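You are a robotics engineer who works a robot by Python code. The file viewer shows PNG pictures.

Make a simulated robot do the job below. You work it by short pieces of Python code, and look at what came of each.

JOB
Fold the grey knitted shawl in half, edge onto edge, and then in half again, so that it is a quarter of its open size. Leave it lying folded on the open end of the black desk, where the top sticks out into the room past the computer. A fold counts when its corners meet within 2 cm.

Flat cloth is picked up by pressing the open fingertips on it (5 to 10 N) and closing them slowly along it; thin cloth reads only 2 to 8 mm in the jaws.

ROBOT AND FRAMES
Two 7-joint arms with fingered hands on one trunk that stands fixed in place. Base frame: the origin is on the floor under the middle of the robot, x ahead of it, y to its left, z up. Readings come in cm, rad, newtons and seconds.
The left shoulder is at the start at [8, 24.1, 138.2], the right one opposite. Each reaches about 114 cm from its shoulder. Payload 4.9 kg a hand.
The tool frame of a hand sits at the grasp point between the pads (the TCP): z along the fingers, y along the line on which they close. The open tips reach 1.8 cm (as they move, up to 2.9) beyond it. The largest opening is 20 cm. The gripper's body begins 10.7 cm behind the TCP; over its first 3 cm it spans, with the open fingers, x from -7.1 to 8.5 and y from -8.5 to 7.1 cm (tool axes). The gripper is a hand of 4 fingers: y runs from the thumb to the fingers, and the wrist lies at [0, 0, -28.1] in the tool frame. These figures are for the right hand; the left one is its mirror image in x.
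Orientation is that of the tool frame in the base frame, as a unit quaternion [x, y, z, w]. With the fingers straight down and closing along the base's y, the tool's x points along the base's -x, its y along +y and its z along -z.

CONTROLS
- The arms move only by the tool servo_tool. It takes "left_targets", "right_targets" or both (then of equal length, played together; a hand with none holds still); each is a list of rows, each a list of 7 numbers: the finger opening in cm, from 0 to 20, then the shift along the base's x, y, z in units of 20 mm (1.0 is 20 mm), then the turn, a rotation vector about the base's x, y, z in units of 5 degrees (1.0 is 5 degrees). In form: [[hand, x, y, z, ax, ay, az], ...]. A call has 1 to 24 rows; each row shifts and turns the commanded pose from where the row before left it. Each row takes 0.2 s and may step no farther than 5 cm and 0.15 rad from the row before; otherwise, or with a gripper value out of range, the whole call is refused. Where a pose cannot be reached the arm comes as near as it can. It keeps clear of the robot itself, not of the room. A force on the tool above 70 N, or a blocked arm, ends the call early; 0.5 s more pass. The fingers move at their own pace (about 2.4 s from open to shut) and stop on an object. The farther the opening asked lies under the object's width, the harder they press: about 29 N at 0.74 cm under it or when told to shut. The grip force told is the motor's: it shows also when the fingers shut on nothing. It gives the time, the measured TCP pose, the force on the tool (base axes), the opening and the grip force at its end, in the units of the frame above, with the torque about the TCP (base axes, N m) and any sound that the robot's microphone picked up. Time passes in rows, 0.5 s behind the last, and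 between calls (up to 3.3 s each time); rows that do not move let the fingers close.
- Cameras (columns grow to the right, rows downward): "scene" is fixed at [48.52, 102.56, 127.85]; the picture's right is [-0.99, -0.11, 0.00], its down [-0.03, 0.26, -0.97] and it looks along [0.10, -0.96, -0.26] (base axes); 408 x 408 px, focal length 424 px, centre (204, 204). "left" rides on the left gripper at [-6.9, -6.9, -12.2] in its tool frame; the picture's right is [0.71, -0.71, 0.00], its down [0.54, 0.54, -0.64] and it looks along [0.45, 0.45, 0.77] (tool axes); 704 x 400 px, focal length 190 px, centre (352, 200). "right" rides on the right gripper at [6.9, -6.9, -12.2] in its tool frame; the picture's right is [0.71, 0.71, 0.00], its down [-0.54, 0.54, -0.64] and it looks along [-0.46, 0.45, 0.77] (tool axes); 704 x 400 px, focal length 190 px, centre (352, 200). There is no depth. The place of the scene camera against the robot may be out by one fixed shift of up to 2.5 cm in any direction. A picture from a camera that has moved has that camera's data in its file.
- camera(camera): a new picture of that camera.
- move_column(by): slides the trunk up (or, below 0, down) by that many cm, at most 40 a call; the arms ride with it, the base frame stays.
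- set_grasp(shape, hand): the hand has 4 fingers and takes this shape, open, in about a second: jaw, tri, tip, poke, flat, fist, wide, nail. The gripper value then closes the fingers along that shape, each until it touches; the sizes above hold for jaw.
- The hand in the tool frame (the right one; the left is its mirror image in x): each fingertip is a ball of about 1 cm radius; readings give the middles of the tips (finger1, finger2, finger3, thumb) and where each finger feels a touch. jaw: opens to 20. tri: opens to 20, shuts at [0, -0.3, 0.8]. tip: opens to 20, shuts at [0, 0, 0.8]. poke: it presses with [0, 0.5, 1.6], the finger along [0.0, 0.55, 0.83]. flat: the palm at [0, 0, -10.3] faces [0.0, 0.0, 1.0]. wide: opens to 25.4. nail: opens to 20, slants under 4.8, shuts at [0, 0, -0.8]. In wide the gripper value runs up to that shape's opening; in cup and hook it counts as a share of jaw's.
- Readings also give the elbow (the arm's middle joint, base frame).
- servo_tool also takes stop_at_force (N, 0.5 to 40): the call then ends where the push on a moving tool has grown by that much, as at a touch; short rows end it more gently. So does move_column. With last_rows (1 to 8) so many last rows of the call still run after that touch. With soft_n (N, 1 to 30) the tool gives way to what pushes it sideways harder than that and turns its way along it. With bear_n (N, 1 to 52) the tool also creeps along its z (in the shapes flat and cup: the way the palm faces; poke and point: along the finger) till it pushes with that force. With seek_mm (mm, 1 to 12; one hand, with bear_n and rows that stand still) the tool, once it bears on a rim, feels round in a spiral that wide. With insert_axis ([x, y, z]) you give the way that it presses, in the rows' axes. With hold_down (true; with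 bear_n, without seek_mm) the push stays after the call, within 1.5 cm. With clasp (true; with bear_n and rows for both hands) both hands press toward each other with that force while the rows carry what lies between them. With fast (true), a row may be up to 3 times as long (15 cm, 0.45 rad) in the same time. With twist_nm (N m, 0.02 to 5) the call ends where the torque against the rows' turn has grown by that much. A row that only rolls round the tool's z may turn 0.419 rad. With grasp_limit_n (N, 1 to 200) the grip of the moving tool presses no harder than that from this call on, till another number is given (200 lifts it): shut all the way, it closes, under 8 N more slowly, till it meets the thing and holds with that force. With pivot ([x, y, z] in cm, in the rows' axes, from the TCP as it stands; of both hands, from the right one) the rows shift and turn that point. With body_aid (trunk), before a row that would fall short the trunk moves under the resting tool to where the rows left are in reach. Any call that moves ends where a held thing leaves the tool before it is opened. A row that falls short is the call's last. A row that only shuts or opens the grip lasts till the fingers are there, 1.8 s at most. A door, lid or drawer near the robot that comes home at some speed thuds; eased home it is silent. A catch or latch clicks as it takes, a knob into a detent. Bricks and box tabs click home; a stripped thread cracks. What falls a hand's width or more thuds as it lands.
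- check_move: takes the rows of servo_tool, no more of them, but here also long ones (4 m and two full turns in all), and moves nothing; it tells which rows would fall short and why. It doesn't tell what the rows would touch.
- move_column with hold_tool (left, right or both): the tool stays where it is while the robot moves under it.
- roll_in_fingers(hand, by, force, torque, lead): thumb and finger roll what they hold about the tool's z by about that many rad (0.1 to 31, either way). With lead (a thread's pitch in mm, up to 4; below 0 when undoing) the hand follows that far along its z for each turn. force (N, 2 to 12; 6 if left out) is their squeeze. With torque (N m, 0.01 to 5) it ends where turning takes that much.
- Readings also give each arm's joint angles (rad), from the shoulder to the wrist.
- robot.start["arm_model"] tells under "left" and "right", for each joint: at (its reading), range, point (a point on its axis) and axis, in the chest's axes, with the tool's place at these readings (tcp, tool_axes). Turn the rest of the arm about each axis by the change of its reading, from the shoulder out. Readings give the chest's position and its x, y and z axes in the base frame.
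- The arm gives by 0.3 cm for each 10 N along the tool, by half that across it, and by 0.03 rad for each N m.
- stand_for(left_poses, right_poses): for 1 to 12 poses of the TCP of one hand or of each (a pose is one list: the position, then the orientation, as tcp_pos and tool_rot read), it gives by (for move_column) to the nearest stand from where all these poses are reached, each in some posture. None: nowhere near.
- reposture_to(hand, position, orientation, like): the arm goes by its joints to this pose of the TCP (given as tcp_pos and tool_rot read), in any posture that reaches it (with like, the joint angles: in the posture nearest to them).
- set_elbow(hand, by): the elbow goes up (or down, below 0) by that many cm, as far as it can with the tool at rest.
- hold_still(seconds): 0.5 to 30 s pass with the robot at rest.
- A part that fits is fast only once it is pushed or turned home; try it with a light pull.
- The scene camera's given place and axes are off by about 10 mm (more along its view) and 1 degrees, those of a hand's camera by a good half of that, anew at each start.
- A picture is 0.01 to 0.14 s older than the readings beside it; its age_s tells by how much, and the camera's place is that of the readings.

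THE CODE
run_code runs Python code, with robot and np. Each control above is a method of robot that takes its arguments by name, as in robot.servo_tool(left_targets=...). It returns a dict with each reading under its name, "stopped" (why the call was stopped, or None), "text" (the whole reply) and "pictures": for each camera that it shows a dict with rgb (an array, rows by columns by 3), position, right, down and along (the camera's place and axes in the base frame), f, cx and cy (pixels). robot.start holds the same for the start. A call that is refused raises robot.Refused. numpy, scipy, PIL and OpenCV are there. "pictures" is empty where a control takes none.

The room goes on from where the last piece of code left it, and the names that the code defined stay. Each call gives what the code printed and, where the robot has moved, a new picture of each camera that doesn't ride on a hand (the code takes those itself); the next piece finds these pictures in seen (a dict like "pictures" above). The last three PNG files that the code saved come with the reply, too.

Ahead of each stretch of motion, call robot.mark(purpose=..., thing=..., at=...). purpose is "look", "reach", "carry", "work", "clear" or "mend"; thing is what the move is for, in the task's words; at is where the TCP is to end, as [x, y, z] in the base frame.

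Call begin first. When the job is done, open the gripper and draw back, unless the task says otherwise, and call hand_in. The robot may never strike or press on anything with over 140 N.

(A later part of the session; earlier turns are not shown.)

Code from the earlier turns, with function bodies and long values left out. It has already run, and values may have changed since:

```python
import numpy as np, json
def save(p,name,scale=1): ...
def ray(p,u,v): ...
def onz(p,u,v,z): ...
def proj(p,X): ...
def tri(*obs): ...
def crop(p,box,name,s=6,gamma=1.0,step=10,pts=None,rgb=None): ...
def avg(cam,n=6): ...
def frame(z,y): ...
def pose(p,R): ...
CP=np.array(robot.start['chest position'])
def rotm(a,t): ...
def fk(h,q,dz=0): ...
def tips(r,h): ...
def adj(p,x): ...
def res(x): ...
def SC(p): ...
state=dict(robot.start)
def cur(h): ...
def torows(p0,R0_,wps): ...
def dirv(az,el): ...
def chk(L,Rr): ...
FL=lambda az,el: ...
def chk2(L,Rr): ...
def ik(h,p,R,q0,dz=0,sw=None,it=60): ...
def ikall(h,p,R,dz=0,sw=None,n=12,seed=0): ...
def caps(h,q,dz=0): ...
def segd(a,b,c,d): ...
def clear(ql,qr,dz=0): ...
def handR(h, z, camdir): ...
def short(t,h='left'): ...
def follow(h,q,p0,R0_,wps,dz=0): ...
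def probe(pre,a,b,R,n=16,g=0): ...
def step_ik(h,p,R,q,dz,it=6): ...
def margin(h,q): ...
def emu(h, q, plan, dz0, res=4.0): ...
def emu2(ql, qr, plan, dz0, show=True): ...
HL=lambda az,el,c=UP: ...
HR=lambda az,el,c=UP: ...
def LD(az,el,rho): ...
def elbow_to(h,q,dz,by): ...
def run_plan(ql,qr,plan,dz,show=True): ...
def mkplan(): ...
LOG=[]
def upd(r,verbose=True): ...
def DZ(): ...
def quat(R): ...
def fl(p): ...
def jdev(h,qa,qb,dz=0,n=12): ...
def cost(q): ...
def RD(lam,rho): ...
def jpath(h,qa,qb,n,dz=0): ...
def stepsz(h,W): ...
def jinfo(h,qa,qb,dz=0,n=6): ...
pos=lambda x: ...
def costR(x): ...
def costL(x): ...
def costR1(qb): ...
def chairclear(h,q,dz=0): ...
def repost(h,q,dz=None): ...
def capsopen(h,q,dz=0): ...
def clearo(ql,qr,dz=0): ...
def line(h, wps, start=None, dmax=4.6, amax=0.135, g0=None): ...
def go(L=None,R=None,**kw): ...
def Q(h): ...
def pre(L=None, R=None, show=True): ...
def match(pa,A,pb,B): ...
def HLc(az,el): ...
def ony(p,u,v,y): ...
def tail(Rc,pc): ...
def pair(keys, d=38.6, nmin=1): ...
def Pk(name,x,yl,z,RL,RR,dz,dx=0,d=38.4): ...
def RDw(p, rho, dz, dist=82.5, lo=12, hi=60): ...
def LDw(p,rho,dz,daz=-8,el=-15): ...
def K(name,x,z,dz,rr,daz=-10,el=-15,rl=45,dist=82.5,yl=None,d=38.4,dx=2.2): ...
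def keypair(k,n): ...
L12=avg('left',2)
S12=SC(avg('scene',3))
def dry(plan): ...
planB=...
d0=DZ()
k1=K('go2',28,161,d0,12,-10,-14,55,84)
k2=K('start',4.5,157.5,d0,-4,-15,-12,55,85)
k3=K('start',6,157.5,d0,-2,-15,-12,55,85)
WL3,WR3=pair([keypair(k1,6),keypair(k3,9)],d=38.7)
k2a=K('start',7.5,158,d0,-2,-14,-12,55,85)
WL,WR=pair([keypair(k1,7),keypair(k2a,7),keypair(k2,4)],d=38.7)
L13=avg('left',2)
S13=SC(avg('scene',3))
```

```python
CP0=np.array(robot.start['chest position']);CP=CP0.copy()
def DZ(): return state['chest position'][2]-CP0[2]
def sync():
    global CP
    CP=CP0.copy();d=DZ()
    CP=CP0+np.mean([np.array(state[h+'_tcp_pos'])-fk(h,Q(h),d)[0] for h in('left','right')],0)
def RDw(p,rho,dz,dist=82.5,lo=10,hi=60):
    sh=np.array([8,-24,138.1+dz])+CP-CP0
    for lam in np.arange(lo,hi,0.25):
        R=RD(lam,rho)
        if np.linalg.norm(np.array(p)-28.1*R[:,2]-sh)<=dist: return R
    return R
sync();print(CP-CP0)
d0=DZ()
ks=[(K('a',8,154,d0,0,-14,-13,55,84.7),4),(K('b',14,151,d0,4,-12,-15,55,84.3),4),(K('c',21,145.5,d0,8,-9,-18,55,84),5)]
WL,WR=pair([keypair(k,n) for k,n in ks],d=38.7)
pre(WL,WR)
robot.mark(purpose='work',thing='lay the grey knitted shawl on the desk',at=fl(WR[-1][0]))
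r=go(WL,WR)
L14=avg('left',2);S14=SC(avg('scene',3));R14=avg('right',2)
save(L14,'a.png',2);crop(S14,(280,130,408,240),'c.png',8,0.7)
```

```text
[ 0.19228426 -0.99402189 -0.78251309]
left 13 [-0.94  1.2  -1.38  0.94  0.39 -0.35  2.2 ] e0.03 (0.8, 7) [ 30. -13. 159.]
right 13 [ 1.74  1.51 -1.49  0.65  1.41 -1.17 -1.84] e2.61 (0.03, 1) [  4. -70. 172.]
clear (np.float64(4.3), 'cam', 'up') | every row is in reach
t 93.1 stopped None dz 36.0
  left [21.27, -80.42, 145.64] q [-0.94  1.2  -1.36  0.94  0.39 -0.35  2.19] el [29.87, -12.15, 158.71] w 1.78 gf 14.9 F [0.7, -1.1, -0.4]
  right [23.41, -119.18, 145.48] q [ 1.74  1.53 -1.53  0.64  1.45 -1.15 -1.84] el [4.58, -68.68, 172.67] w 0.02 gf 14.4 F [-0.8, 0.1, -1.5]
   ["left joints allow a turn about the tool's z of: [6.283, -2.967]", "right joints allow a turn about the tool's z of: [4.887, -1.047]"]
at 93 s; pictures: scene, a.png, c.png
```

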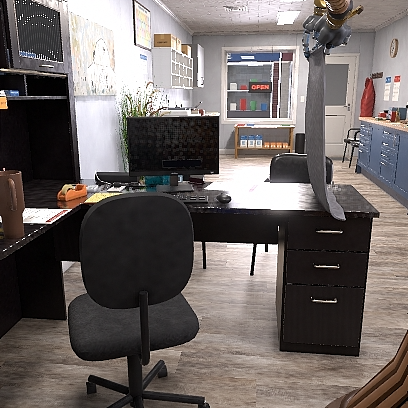

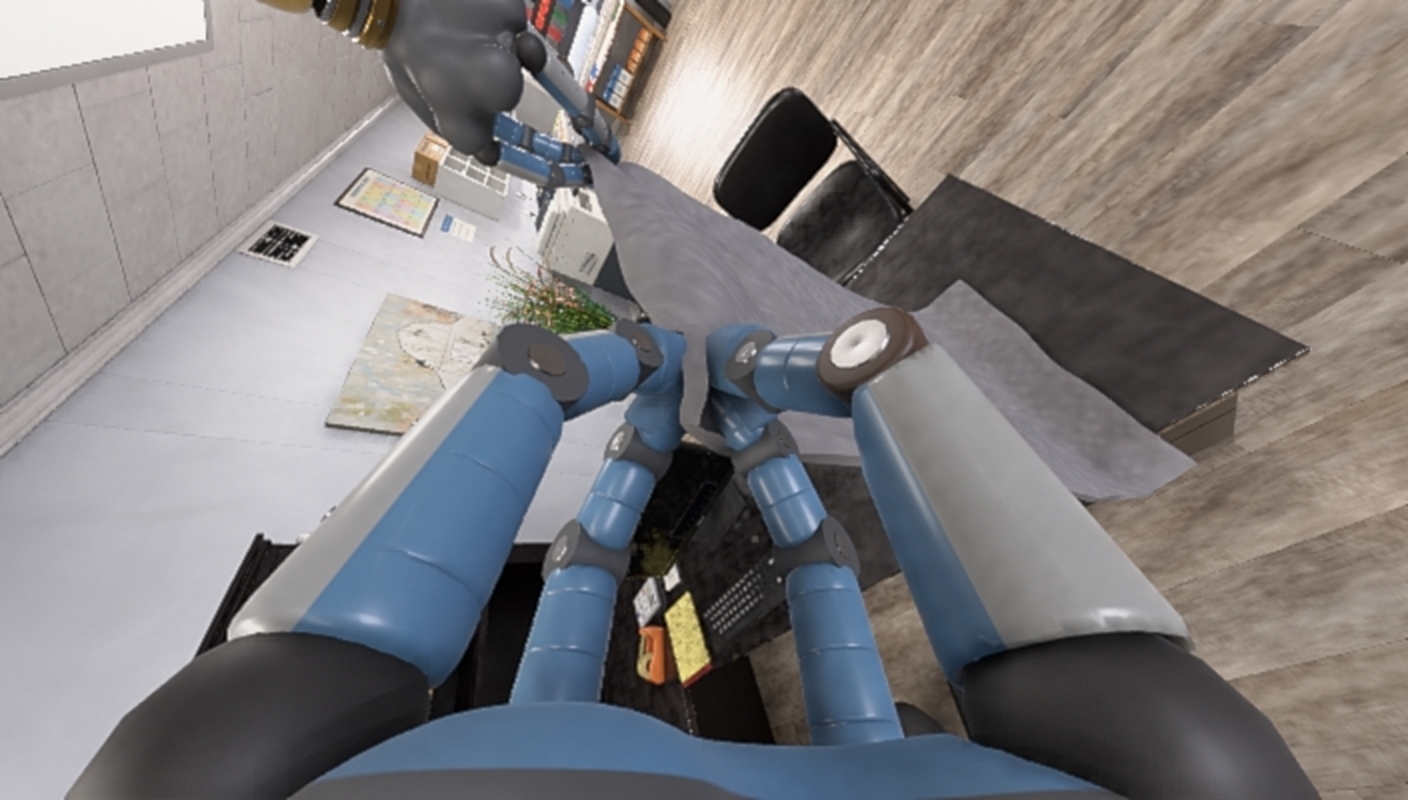

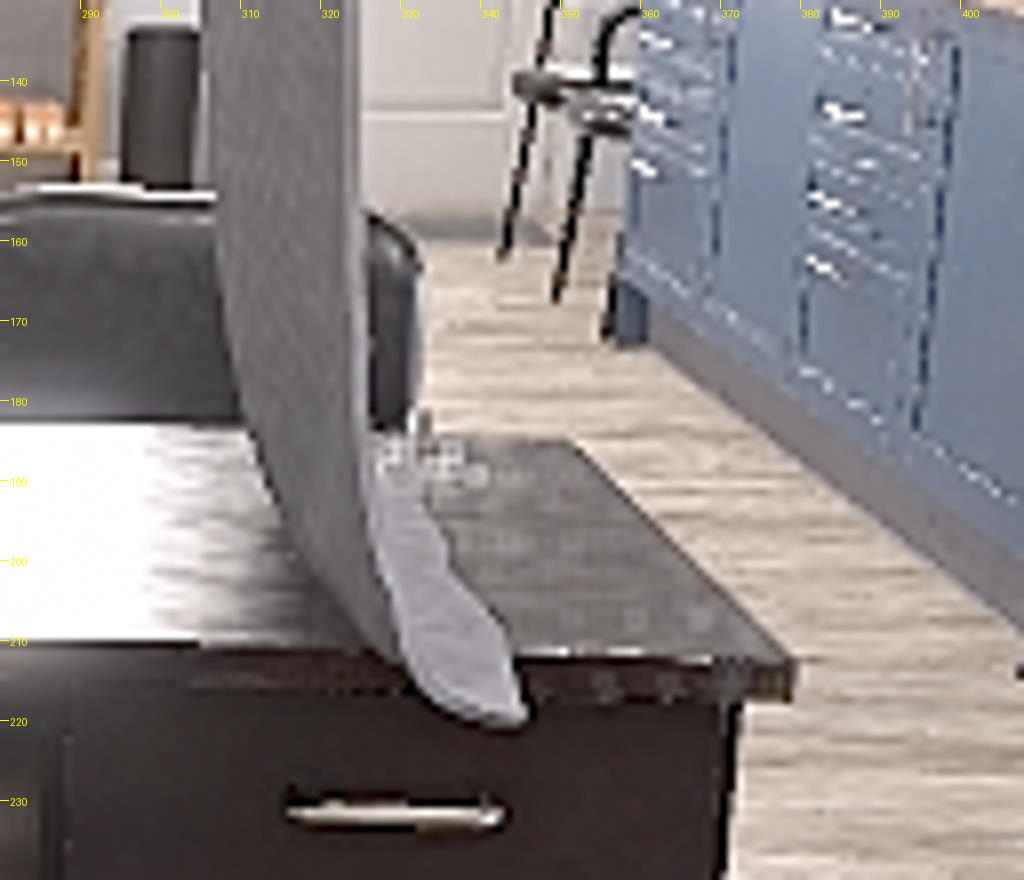

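```python
print('far',onz(L14,480,140,76.2).round(1),tri((L14,480,140),(S14,332,191)),'near',tri((L14,598,232.5),(S14,346,219)))
print([onz(L14,*uv,76.2).round(1).tolist() for uv in[(500,157),(526,180),(555,200),(580,217)]])
print('desk',[onz(L14,*uv,75.6).round(1).tolist() for uv in[(475,87),(655,175),(580,217)]],tri((L14,655,175),(S14,379.5,212.5)),tri((L14,475,87),(S14,351,185)))
```

```text
far [   8.7 -121.1   76.2] (array([   8.6, -121.2,   76.1]), [0.06, 0.06]) near (array([  9.4, -78. ,  73.6]), [0.17, 0.17])
[[9.2, -110.2, 76.2], [9.9, -98.4, 76.2], [9.4, -89.1, 76.2], [9.0, -82.5, 76.2]]
desk [[-5.5, -142.8, 75.6], [-6.2, -83.0, 75.6], [9.0, -82.5, 75.6]] (array([ -5.9, -83.1,  75.5]), [0.37, 0.37]) (array([  -5.7, -143.5,   74.8]), [0.0, 0.0])
at 93 s; pictures: none, as the robot has not moved
```

```python
def KK(x,z,dz,rr,daz,el,dist,rl=55,dx=1.0,yl=None): return K('k',x,z,dz,rr,daz,el,rl,dist,yl=(-80.2+(x-21)*0.028 if yl is None else yl),d=38.7,dx=dx)
sync();d0=DZ()
WL,WR=pair([keypair(KK(30,137,d0,12,-5,-22,84,dx=1.4),6)],d=38.7)
pre(WL,WR)
dry([KK(30,137,d0,12,-5,-22,84,dx=1.4),KK(30,137,d0-34,12,-5,-22,84,dx=1.4),KK(40,127.5,d0-34,22,-3,-14,83.5),KK(49.5,118.5,d0-34,30,-1,-12,83)])
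robot.mark(purpose='work',thing='lay the grey knitted shawl on the desk',at=[50.5,-118,118.5])
r=go(WL,WR)
r=upd(robot.move_column(by=-34,hold_tool='both'))
L15=avg('left',2);S15=SC(avg('scene',3))
save(L15,'a.png',2);crop(S15,(240,100,408,240),'c.png',7,0.7)
```

```text
left 6 [-0.99  1.16 -1.36  0.71  0.35 -0.31  2.2 ] e0.05 (0.67, 4) [ 28. -14. 156.]
right 6 [ 1.68  1.42 -1.57  0.67  1.38 -0.96 -1.7 ] e0.05 (0.14, 1) [  8. -69. 167.]
clear (np.float64(11.2), 'cam', 'up') | every row is in reach
[(1, 'k'), (2, 'k'), (3, 'k'), (4, 'k')]
every row is in reach
t 97.5 stopped None dz 36.2
  left [30.02, -79.93, 136.99] q [-1.    1.15 -1.33  0.69  0.32 -0.3   2.19] el [27.21, -12.7, 157.03] w 1.78 gf 15.0 F [0.7, -0.5, -0.7]
  right [31.45, -118.31, 137.25] q [ 1.69  1.41 -1.54  0.7   1.34 -0.97 -1.69] el [6.76, -68.68, 167.52] w 0.02 gf 15.4 F [-0.4, 0.4, -0.4]
   ["left joints allow a turn about the tool's z of: [6.283, -3.142]", "right joints allow a turn about the tool's z of: [4.712, -1.222]"]
t 102.3 stopped None dz 7.0
  left [29.88, -79.85, 137.05] q [-0.87  1.51 -1.38  1.    0.76 -0.64  2.04] el [33.92, -12.71, 143.38] w 1.78 gf 14.6 F [-0.1, -0.2, -0.4]
  right [31.43, -118.33, 137.39] q [ 1.65  1.74 -1.4   0.6   1.47 -1.3  -1.77] el [8.91, -68.23, 153.54] w 0.02 gf 15.2 F [-0.3, 0.6, -0.5]
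   ['right hand out of reach, approached as far as the arm can: row 1']
at 102 s; pictures: scene, a.png, c.png
```

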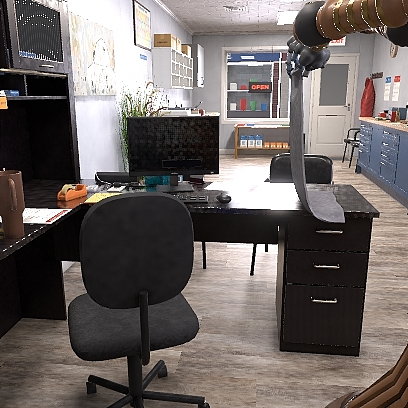

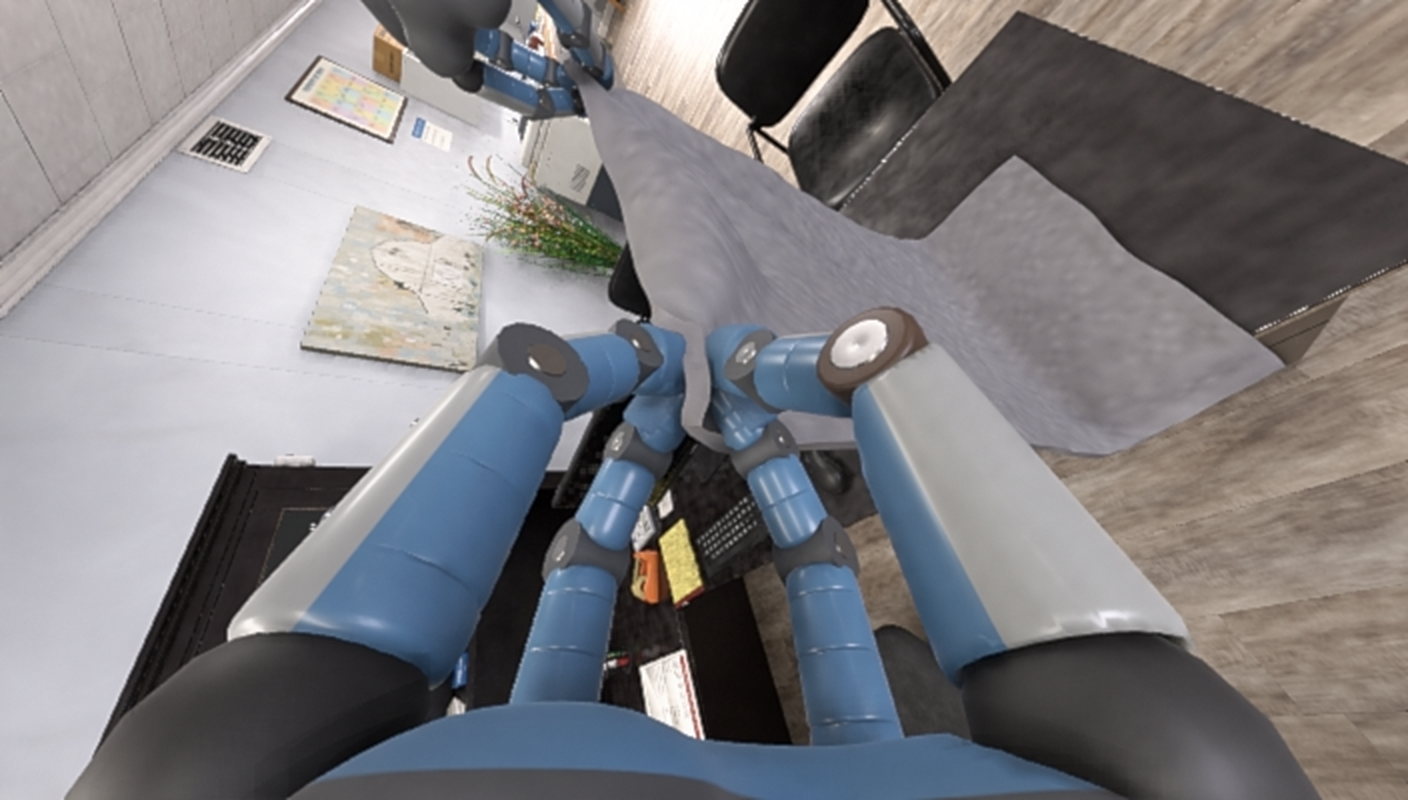

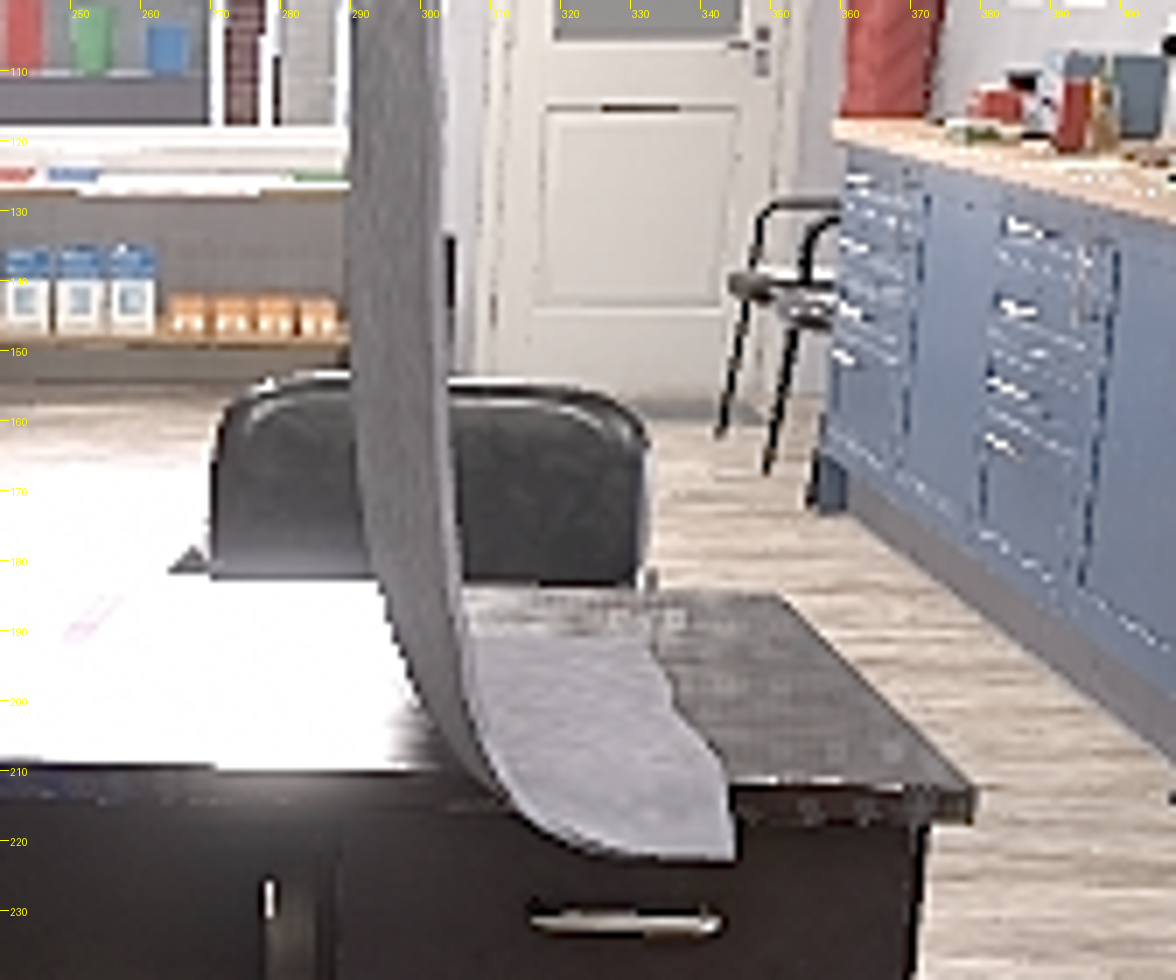

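```python
print('A',tri((L15,643,184),(S15,345,222.5)),'B',onz(L15,509,77.5,76.2).round(1))
sync();d0=DZ()
k=KK(49.5,127,d0-3,30,-1,-12,81.5,yl=-79.2)
WL,WR=pair([keypair(k,9)],d=38.7)
pre(WL,WR)
robot.mark(purpose='work',thing='fold the grey knitted shawl in half',at=[50.5,-118,112])
r=go(WL,WR)
r=upd(robot.move_column(by=-15))
L16=avg('left',2);S16=SC(avg('scene',3));R16=avg('right',2)
save(L16,'a.png',2);save(R16,'b.png',2);crop(S16,(220,100,388,240),'c.png',7,0.7)
```

```text
A (array([  9.1, -79.4,  71.6]), [0.41, 0.41]) B [   8.1 -121.2   76.2]
left 9 [-0.87  1.32 -1.26  0.69  0.2  -0.37  2.37] e0.05 (0.63, 7) [ 34. -13. 135.]
right 9 [ 1.6   1.55 -1.48  0.88  1.19 -0.83 -1.2 ] e0.00 (0.2, 1) [ 11. -70. 144.]
clear (np.float64(6.2), 'cam', 'fo') | every row is in reach
t 108.4 stopped None dz 6.5
  left [49.68, -79.31, 126.93] q [-0.87  1.32 -1.24  0.67  0.21 -0.36  2.35] el [33.08, -11.49, 134.77] w 1.79 gf 15.0 F [0.1, -1.4, -1.6]
  right [50.27, -117.67, 126.99] q [ 1.61  1.56 -1.49  0.9   1.2  -0.83 -1.2 ] el [10.75, -68.81, 144.32] w 0.02 gf 15.0 F [-0.7, 0.8, -1.1]
   ["left joints allow a turn about the tool's z of: [6.283, -2.618]", "right joints allow a turn about the tool's z of: [4.538, -1.745]"]
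t 110.7 stopped None dz -8.5
  left [49.62, -79.32, 112.08] q [-0.88  1.32 -1.24  0.66  0.21 -0.35  2.35] el [33.3, -11.96, 119.76] w 1.79 gf 14.8 F [0.1, -0.2, -0.7]
  right [50.21, -117.69, 112.13] q [ 1.6   1.56 -1.49  0.89  1.2  -0.83 -1.2 ] el [10.43, -68.79, 129.28] w 0.02 gf 15.7 F [-0.5, 0.0, -0.2]
at 111 s; pictures: scene, a.png, b.png, c.png
```

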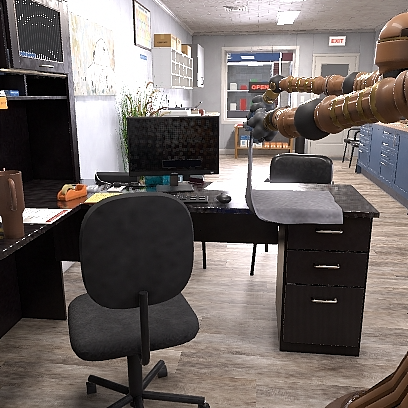

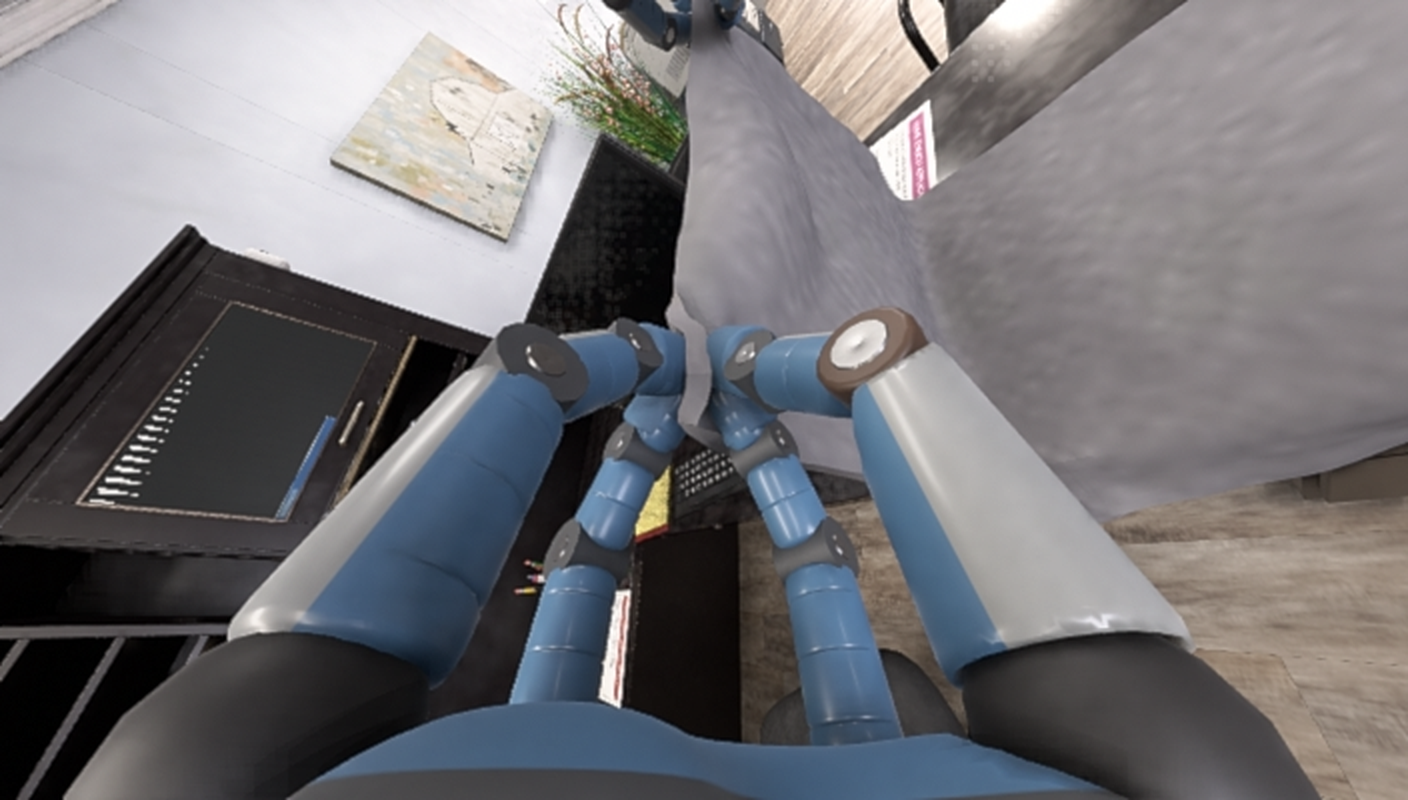

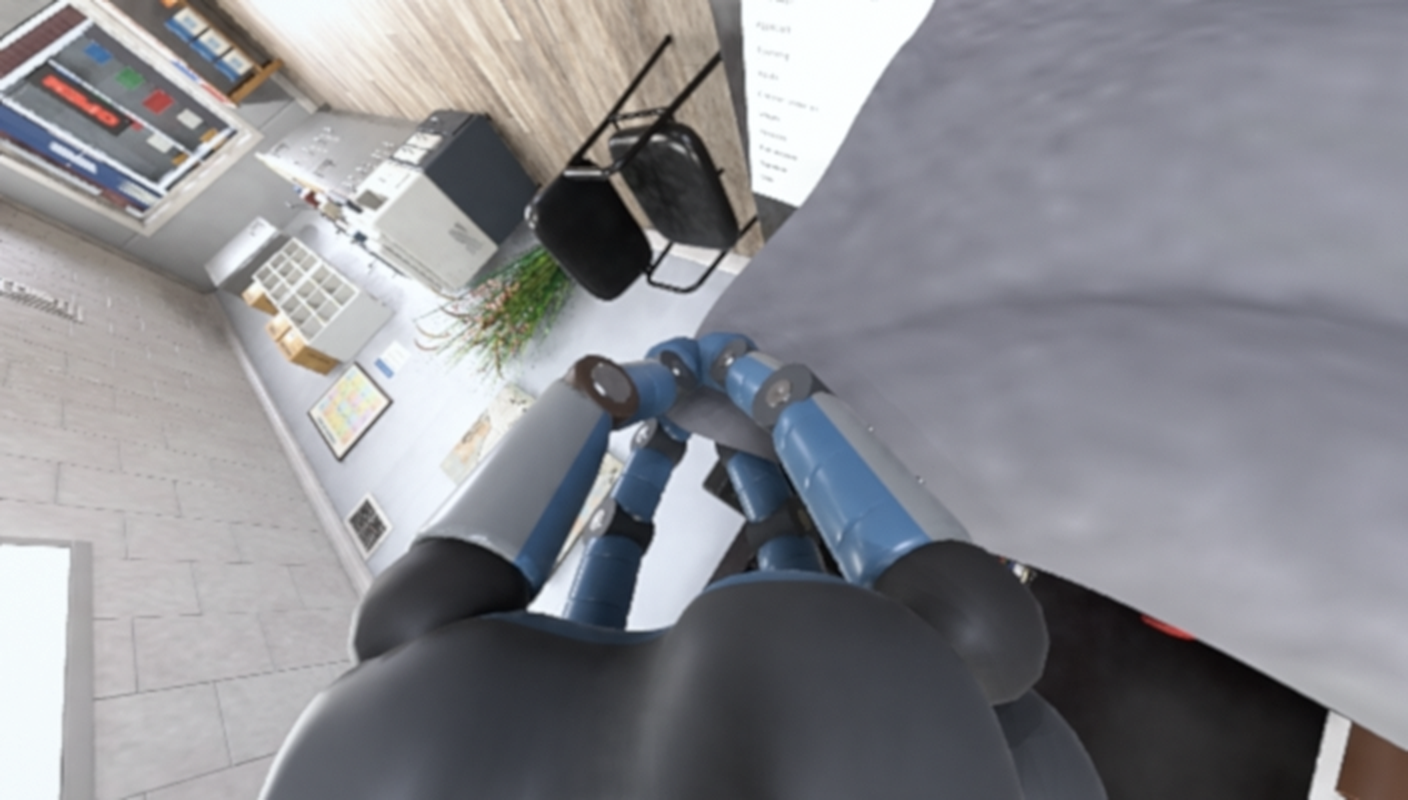

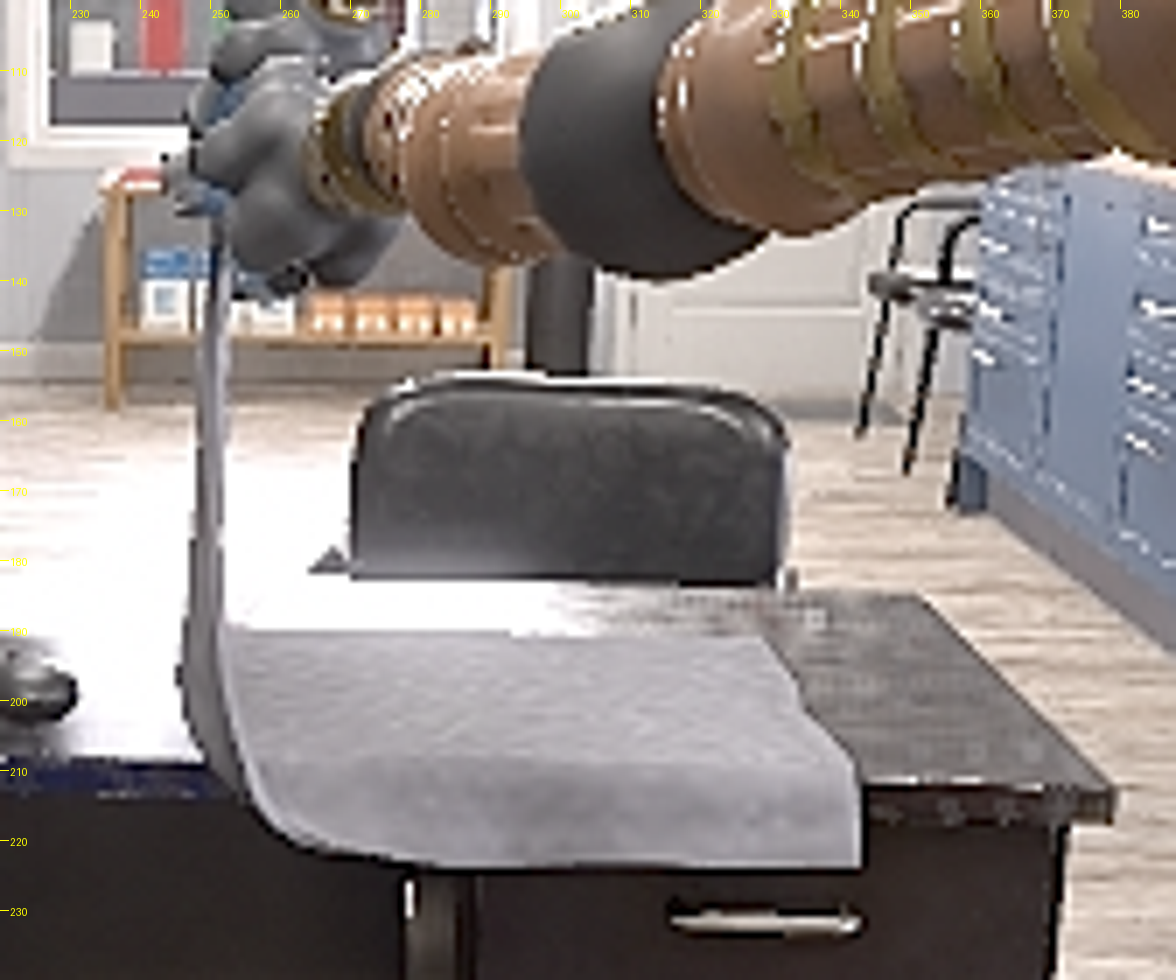

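```python
robot.mark(purpose='work',thing='fold the grey knitted shawl in half',at=[14,-118,84])
r=upd(robot.move_column(by=-17,hold_tool='both'))
sync();d0=DZ()
ks=[(KK(43,109.5,d0,28,-3,-10,82,yl=-79.4),3),(KK(33,106,d0,24,-6,-12,83,yl=-79.6,rl=60),4),(KK(23,98,d0,18,-9,-16,84,yl=-79.7,rl=65,dx=0.5),5),(KK(17.5,89,d0,14,-10,-18,84.3,yl=-79.7,rl=70,dx=0.3),4),(KK(15.5,84,d0,12,-10,-18,84.5,yl=-79.7,rl=72,dx=0.2),3)]
WL,WR=pair([keypair(k,n) for k,n in ks],d=38.7)
print(stepsz('left',WL),stepsz('right',WR),np.degrees(np.arcsin(-WR[-1][1][1,2])));pre(WL,WR)
```

```text
t 114.3 stopped None dz -25.3
  left [49.57, -79.33, 112.05] q [-0.85  1.54 -1.28  0.72  0.58 -0.5   2.11] el [34.47, -12.25, 112.85] w 1.79 gf 14.7 F [-0.1, -0.4, -1.0]
  right [50.25, -117.7, 112.12] q [ 1.53  1.74 -1.38  0.73  1.34 -1.01 -1.35] el [14.01, -67.92, 120.98] w 0.02 gf 15.4 F [0.3, 0.1, -0.2]
[2.822 0.047] [2.85  0.042] 19.25
left 19 [-0.95  1.25 -1.48  1.    0.38 -0.34  2.05] e0.05 (0.65, 2) [ 30. -14.  98.]
right 19 [ 1.84  1.5  -1.42  0.63  1.48 -1.21 -1.99] e1.00 (0.03, 1) [  0. -69. 109.]
clear (np.float64(7.1), 'cam', 'up') | every row is in reach
at 115 s; pictures: scene
```

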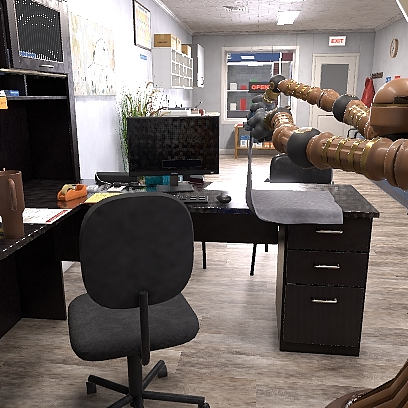

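```python
r=go(WL,WR)
L17=avg('left',3);S17=SC(avg('scene',3));R17=avg('right',3)
save(L17,'a.png',2);save(R17,'b.png',2);crop(S17,(220,120,388,250),'c.png',7,0.7)
```

```text
t 120.5 stopped None dz -25.5
  left [15.62, -79.64, 83.69] q [-0.95  1.24 -1.47  0.98  0.37 -0.33  2.04] el [29.34, -12.67, 98.29] w 1.78 gf 14.9 F [0.0, -0.8, -0.2]
  right [15.89, -118.39, 84.03] q [ 1.84  1.5  -1.42  0.62  1.49 -1.2  -1.99] el [-0.16, -68.47, 109.98] w 0.02 gf 15.1 F [-0.1, 0.2, -0.3]
   ["left joints allow a turn about the tool's z of: [2.793, -2.793]", "right joints allow a turn about the tool's z of: [4.887, -0.873]"]
at 121 s; pictures: scene, a.png, b.png, c.png
```

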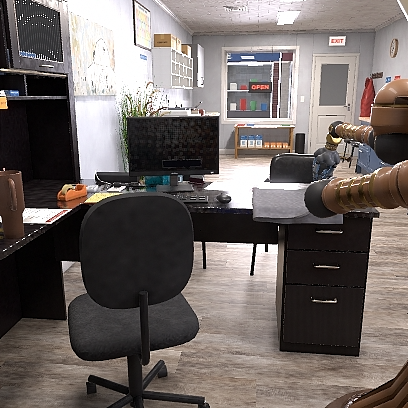

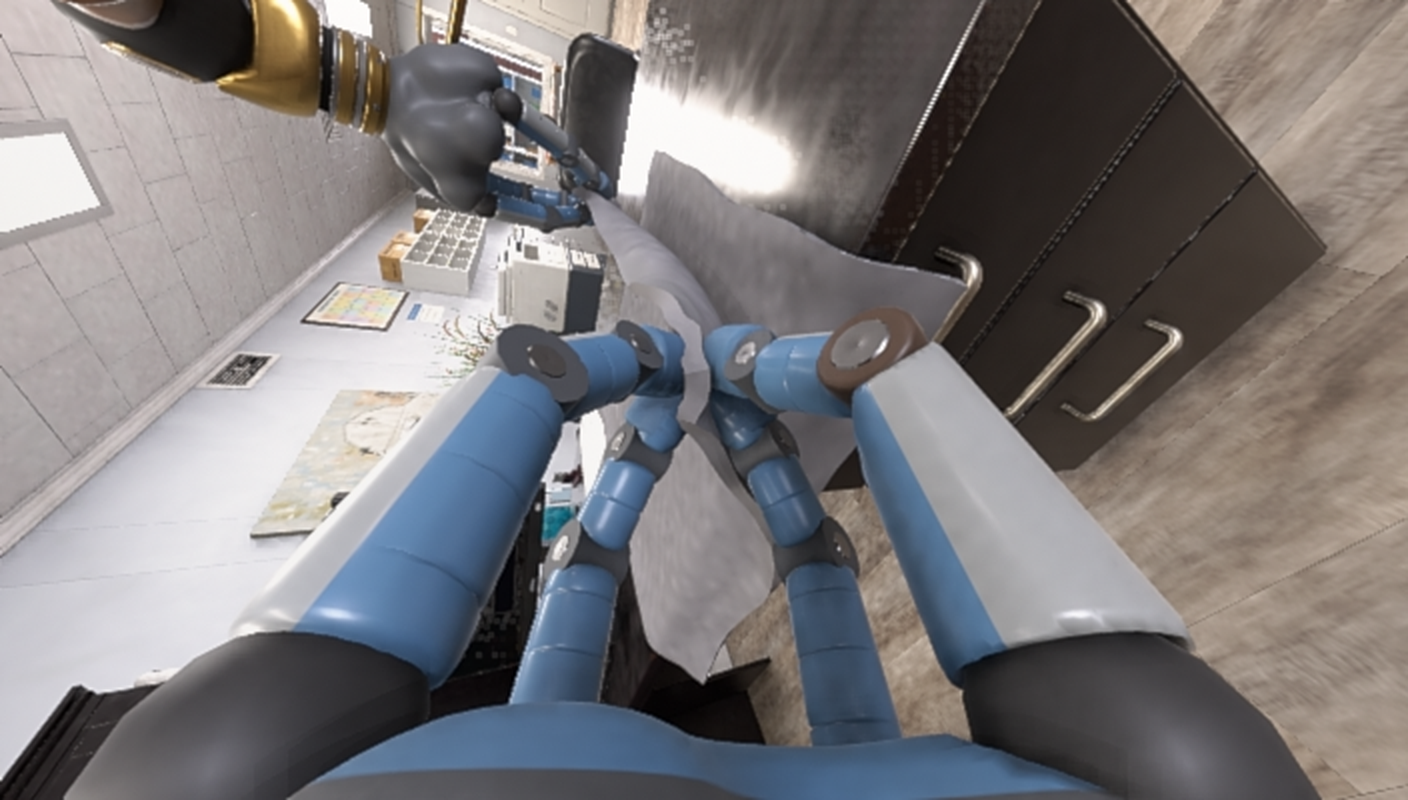

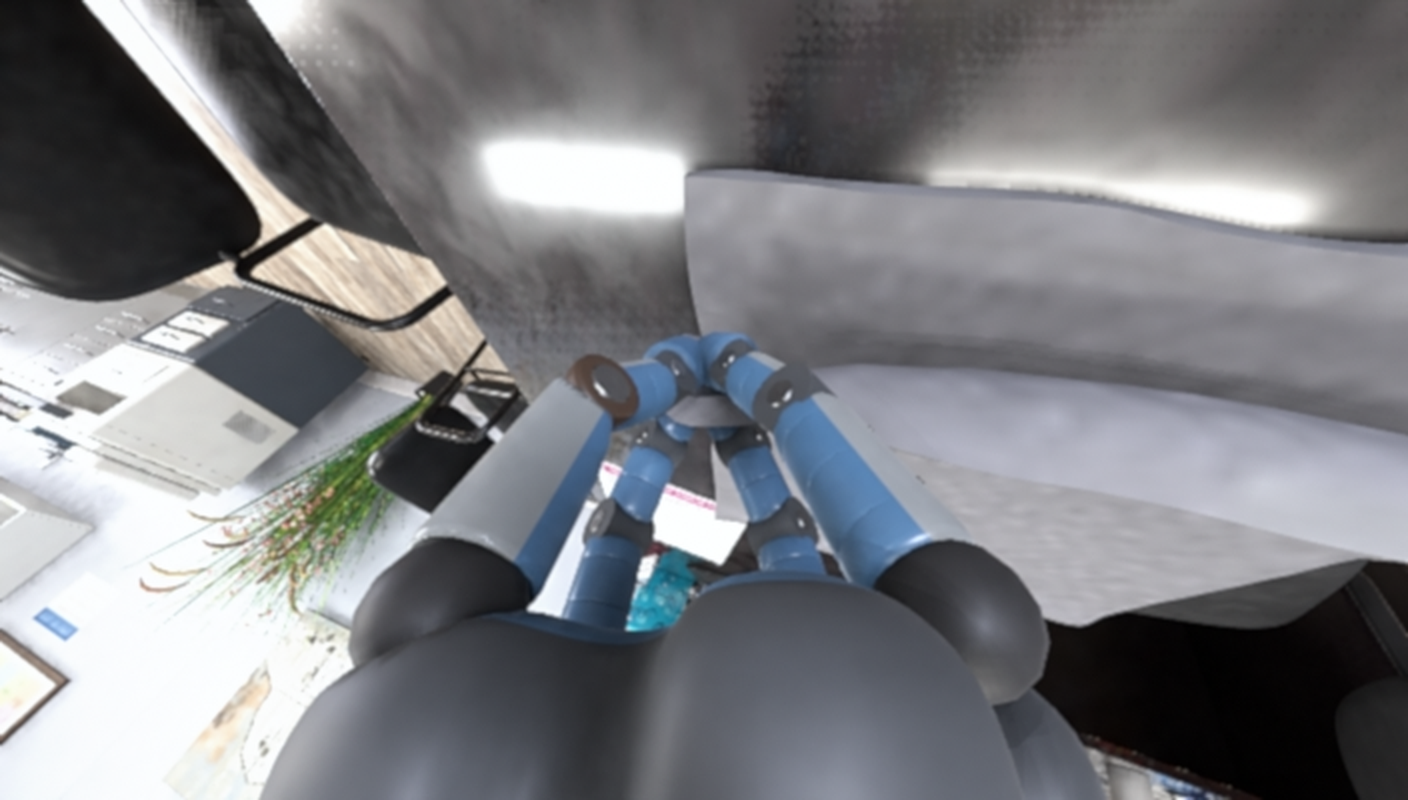

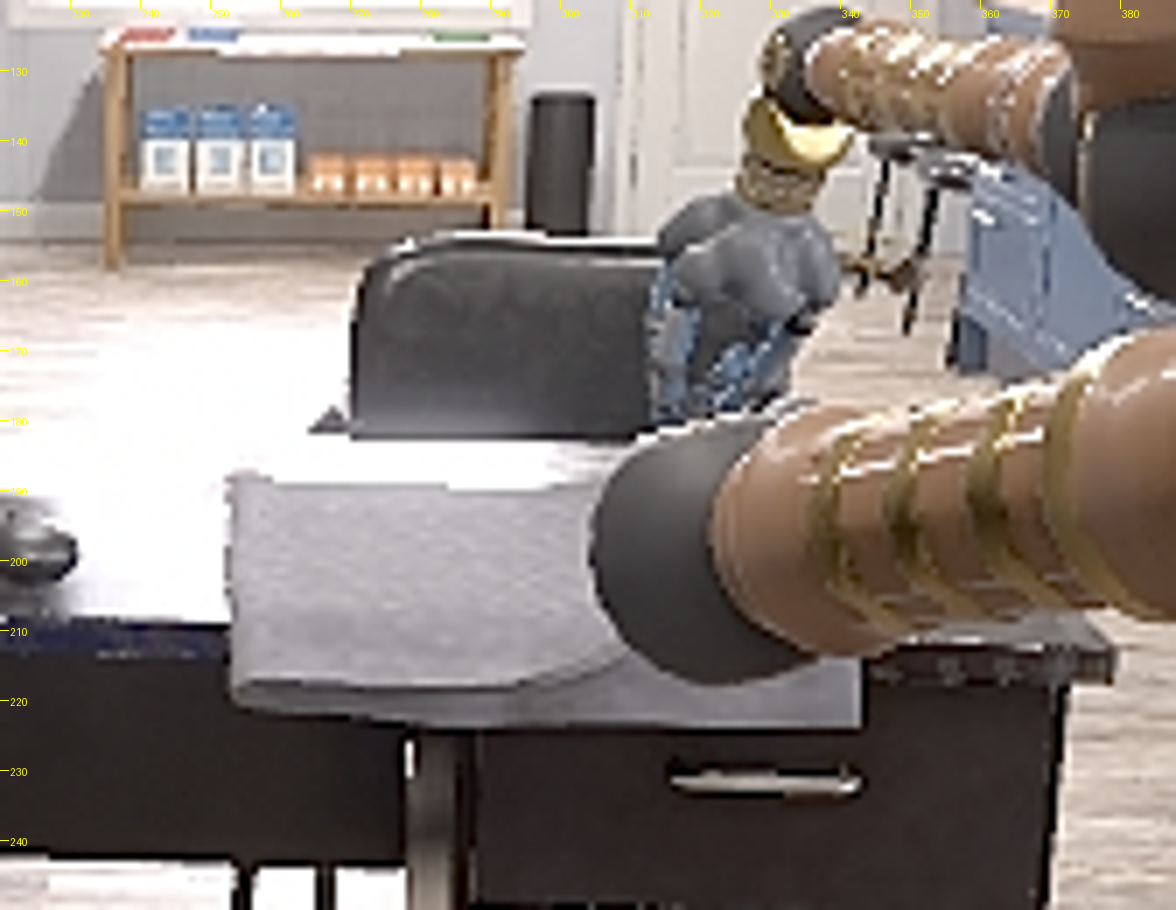

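```python
crop(R17,(300,70,420,260),'a.png',6,0.7);crop(L17,(270,60,500,260),'b.png',5,0.7)
print('B',tri((R17,343,88.5),(L17,328,76)),onz(R17,343,88.5,76.3).round(1),onz(L17,328,76,76.3).round(1))
print('A',tri((L17,483,140),(S17,343,223.7)))
print('far edge',[onz(R17,*uv,76.3).round(1).tolist() for uv in[(343,110),(345,140),(350,165)]],'hem',[onz(R17,*uv,76.3).round(1).tolist() for uv in[(400,89),(480,94),(550,101),(620,115),(700,123)]])
print('top far edge',[onz(R17,*uv,77).round(1).tolist() for uv in[(355,225),(357,245)]],onz(R17,358,259,78).round(1))
print('hem L',[onz(L17,*uv,76.3).round(1).tolist() for uv in[(365,99),(400,115),(428,128)]],'desk edge',[onz(L17,*uv,75.6).round(1).tolist() for uv in[(490,0),(460,65),(436,112)]])
print('P',[ony(S17,253.3,218.5,y).round(1) for y in(-77.5,-78.5)],'Q',ony(S17,252.5,189,-121).round(1))
print(tips(state,'left').round(1),tips(state,'right').round(1))
```

```text
B (array([  10.3, -121.2,   76.9]), [0.17, 0.17]) [  10.8 -121.4   76.3] [  10.3 -123.2   76.3]
A (array([  9.5, -81.6,  70.2]), [0.35, 0.35])
far edge [[12.7, -121.7, 76.3], [16.2, -121.8, 76.3], [19.8, -121.5, 76.3]] hem [[10.5, -116.4, 76.3], [10.5, -110.6, 76.3], [10.7, -106.2, 76.3], [11.2, -102.1, 76.3], [11.3, -98.3, 76.3]]
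top far edge [[33.5, -121.5, 77.0], [41.9, -121.6, 77.0]] [  47.4 -121.3   78. ]
hem L [[10.4, -98.4, 76.3], [9.9, -88.1, 76.3], [9.7, -83.0, 76.3]] desk edge [[0.4, -84.1, 75.6], [4.5, -83.8, 75.6], [8.3, -83.7, 75.6]]
P [array([ 49.2, -77.5,  72.8]), array([ 49.2, -78.5,  72.5])] Q [  50.2 -121.    76.5]
[[ 15.2 -80.5  84.7]
 [ 16.4 -80.3  84.3]
 [ 15.7 -79.8  82.6]
 [ 14.4 -79.8  82.9]] [[  15.5 -118.2   82.7]
 [  17.1 -118.1   83.1]
 [  17.3 -119.3   83.5]
 [  15.4 -119.3   83.3]]
at 121 s; pictures: a.png, b.png
```

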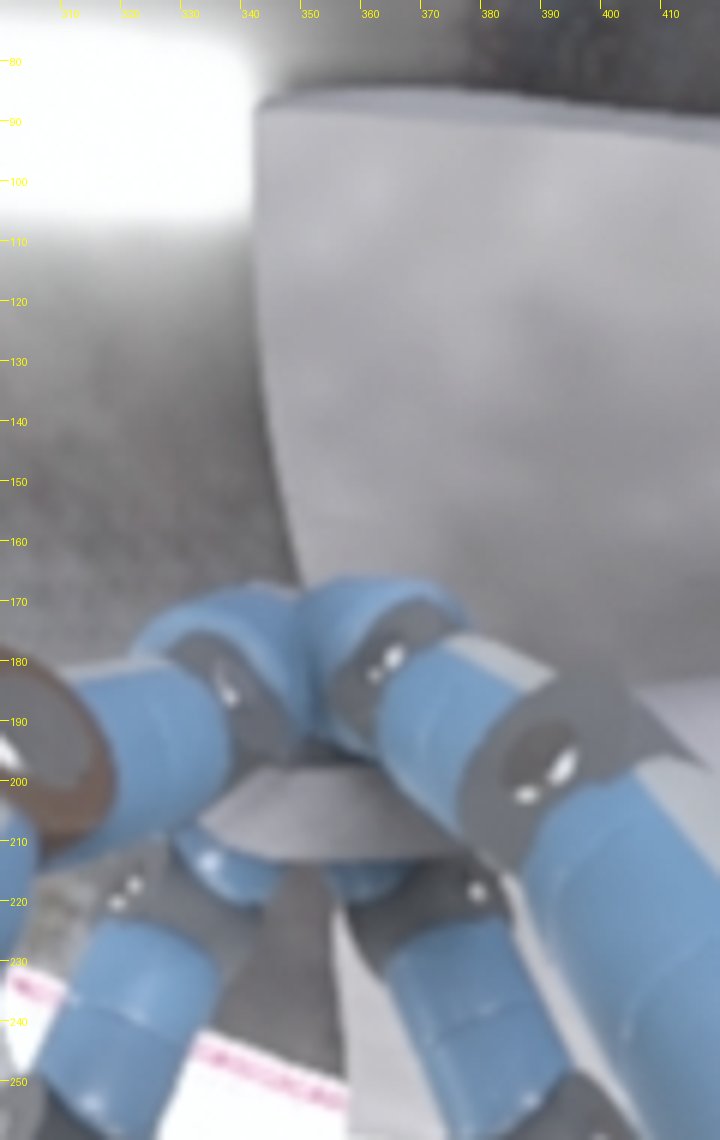

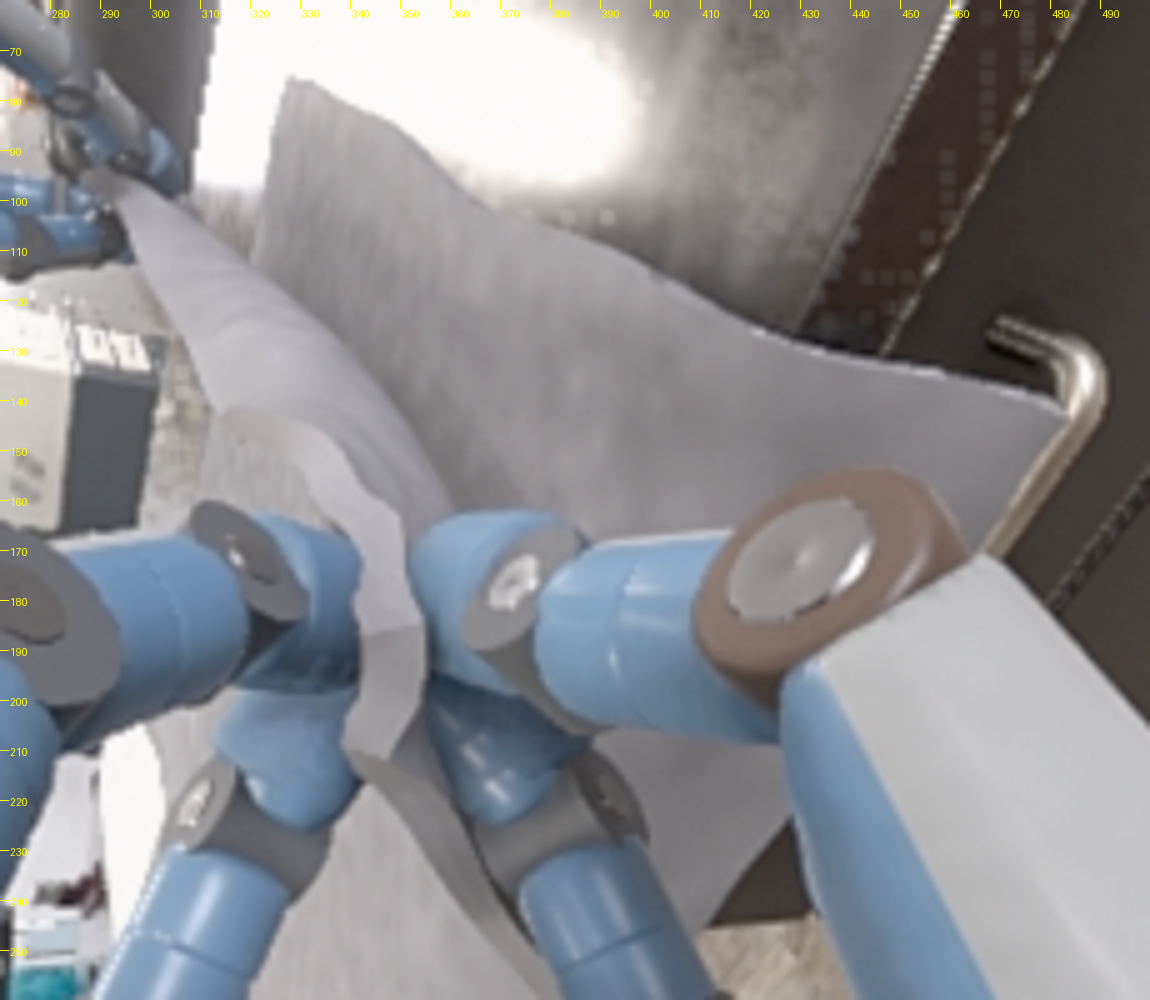

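```python
sync();d0=DZ()
pl1=np.array([11.9,-79.6,77.5]);Rl1=LD(-96,-10,85)
pr1=np.array([14.4,-118.6,80.0]);Rr1=RDw(pr1,13,d0,84.8)
WL=line('left',[([13.4,-79.6,80.5],LD(-96,-14,78),0,3),(pl1,Rl1,0,4)]);WR=line('right',[(pr1+[0.6,0,1.8],Rr1,0,3),(pr1,Rr1,0,4)])
print(np.degrees(np.arcsin(-Rr1[1,2])));pre(WL,WR)
robot.mark(purpose='work',thing='fold the grey knitted shawl in half',at=fl(pr1))
r=go(WL,WR)
L18=avg('left',3);S18=SC(avg('scene',3));R18=avg('right',3)
save(L18,'a.png',2);save(R18,'b.png',2);crop(S18,(220,150,388,250),'c.png',7,0.7)
```

```text
19.75
left 7 [-1.08  0.99 -1.14  0.87 -0.24 -0.19  2.03] e0.00 (0.79, 1) [ 23. -12.  89.]
right 7 [ 1.84  1.45 -1.41  0.59  1.48 -1.16 -2.03] e0.97 (0.03, 1) [  0. -69. 107.]
clear (np.float64(11.8), 'fo', 'sh') | every row is in reach
t 123.5 stopped None dz -25.5
  left [11.71, -79.57, 77.62] q [-1.09  0.97 -1.1   0.86 -0.25 -0.18  1.97] el [22.3, -10.99, 89.06] w 1.78 gf 14.7 F [0.1, -0.2, 0.1]
  right [14.1, -118.7, 79.99] q [ 1.85  1.45 -1.41  0.6   1.47 -1.15 -2.04] el [-0.19, -67.83, 107.62] w 0.02 gf 15.3 F [0.0, 0.6, -0.4]
   ["left joints allow a turn about the tool's z of: [3.316, -3.316]", "right joints allow a turn about the tool's z of: [5.061, -0.873]"]
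at 124 s; pictures: scene, a.png, b.png, c.png
```

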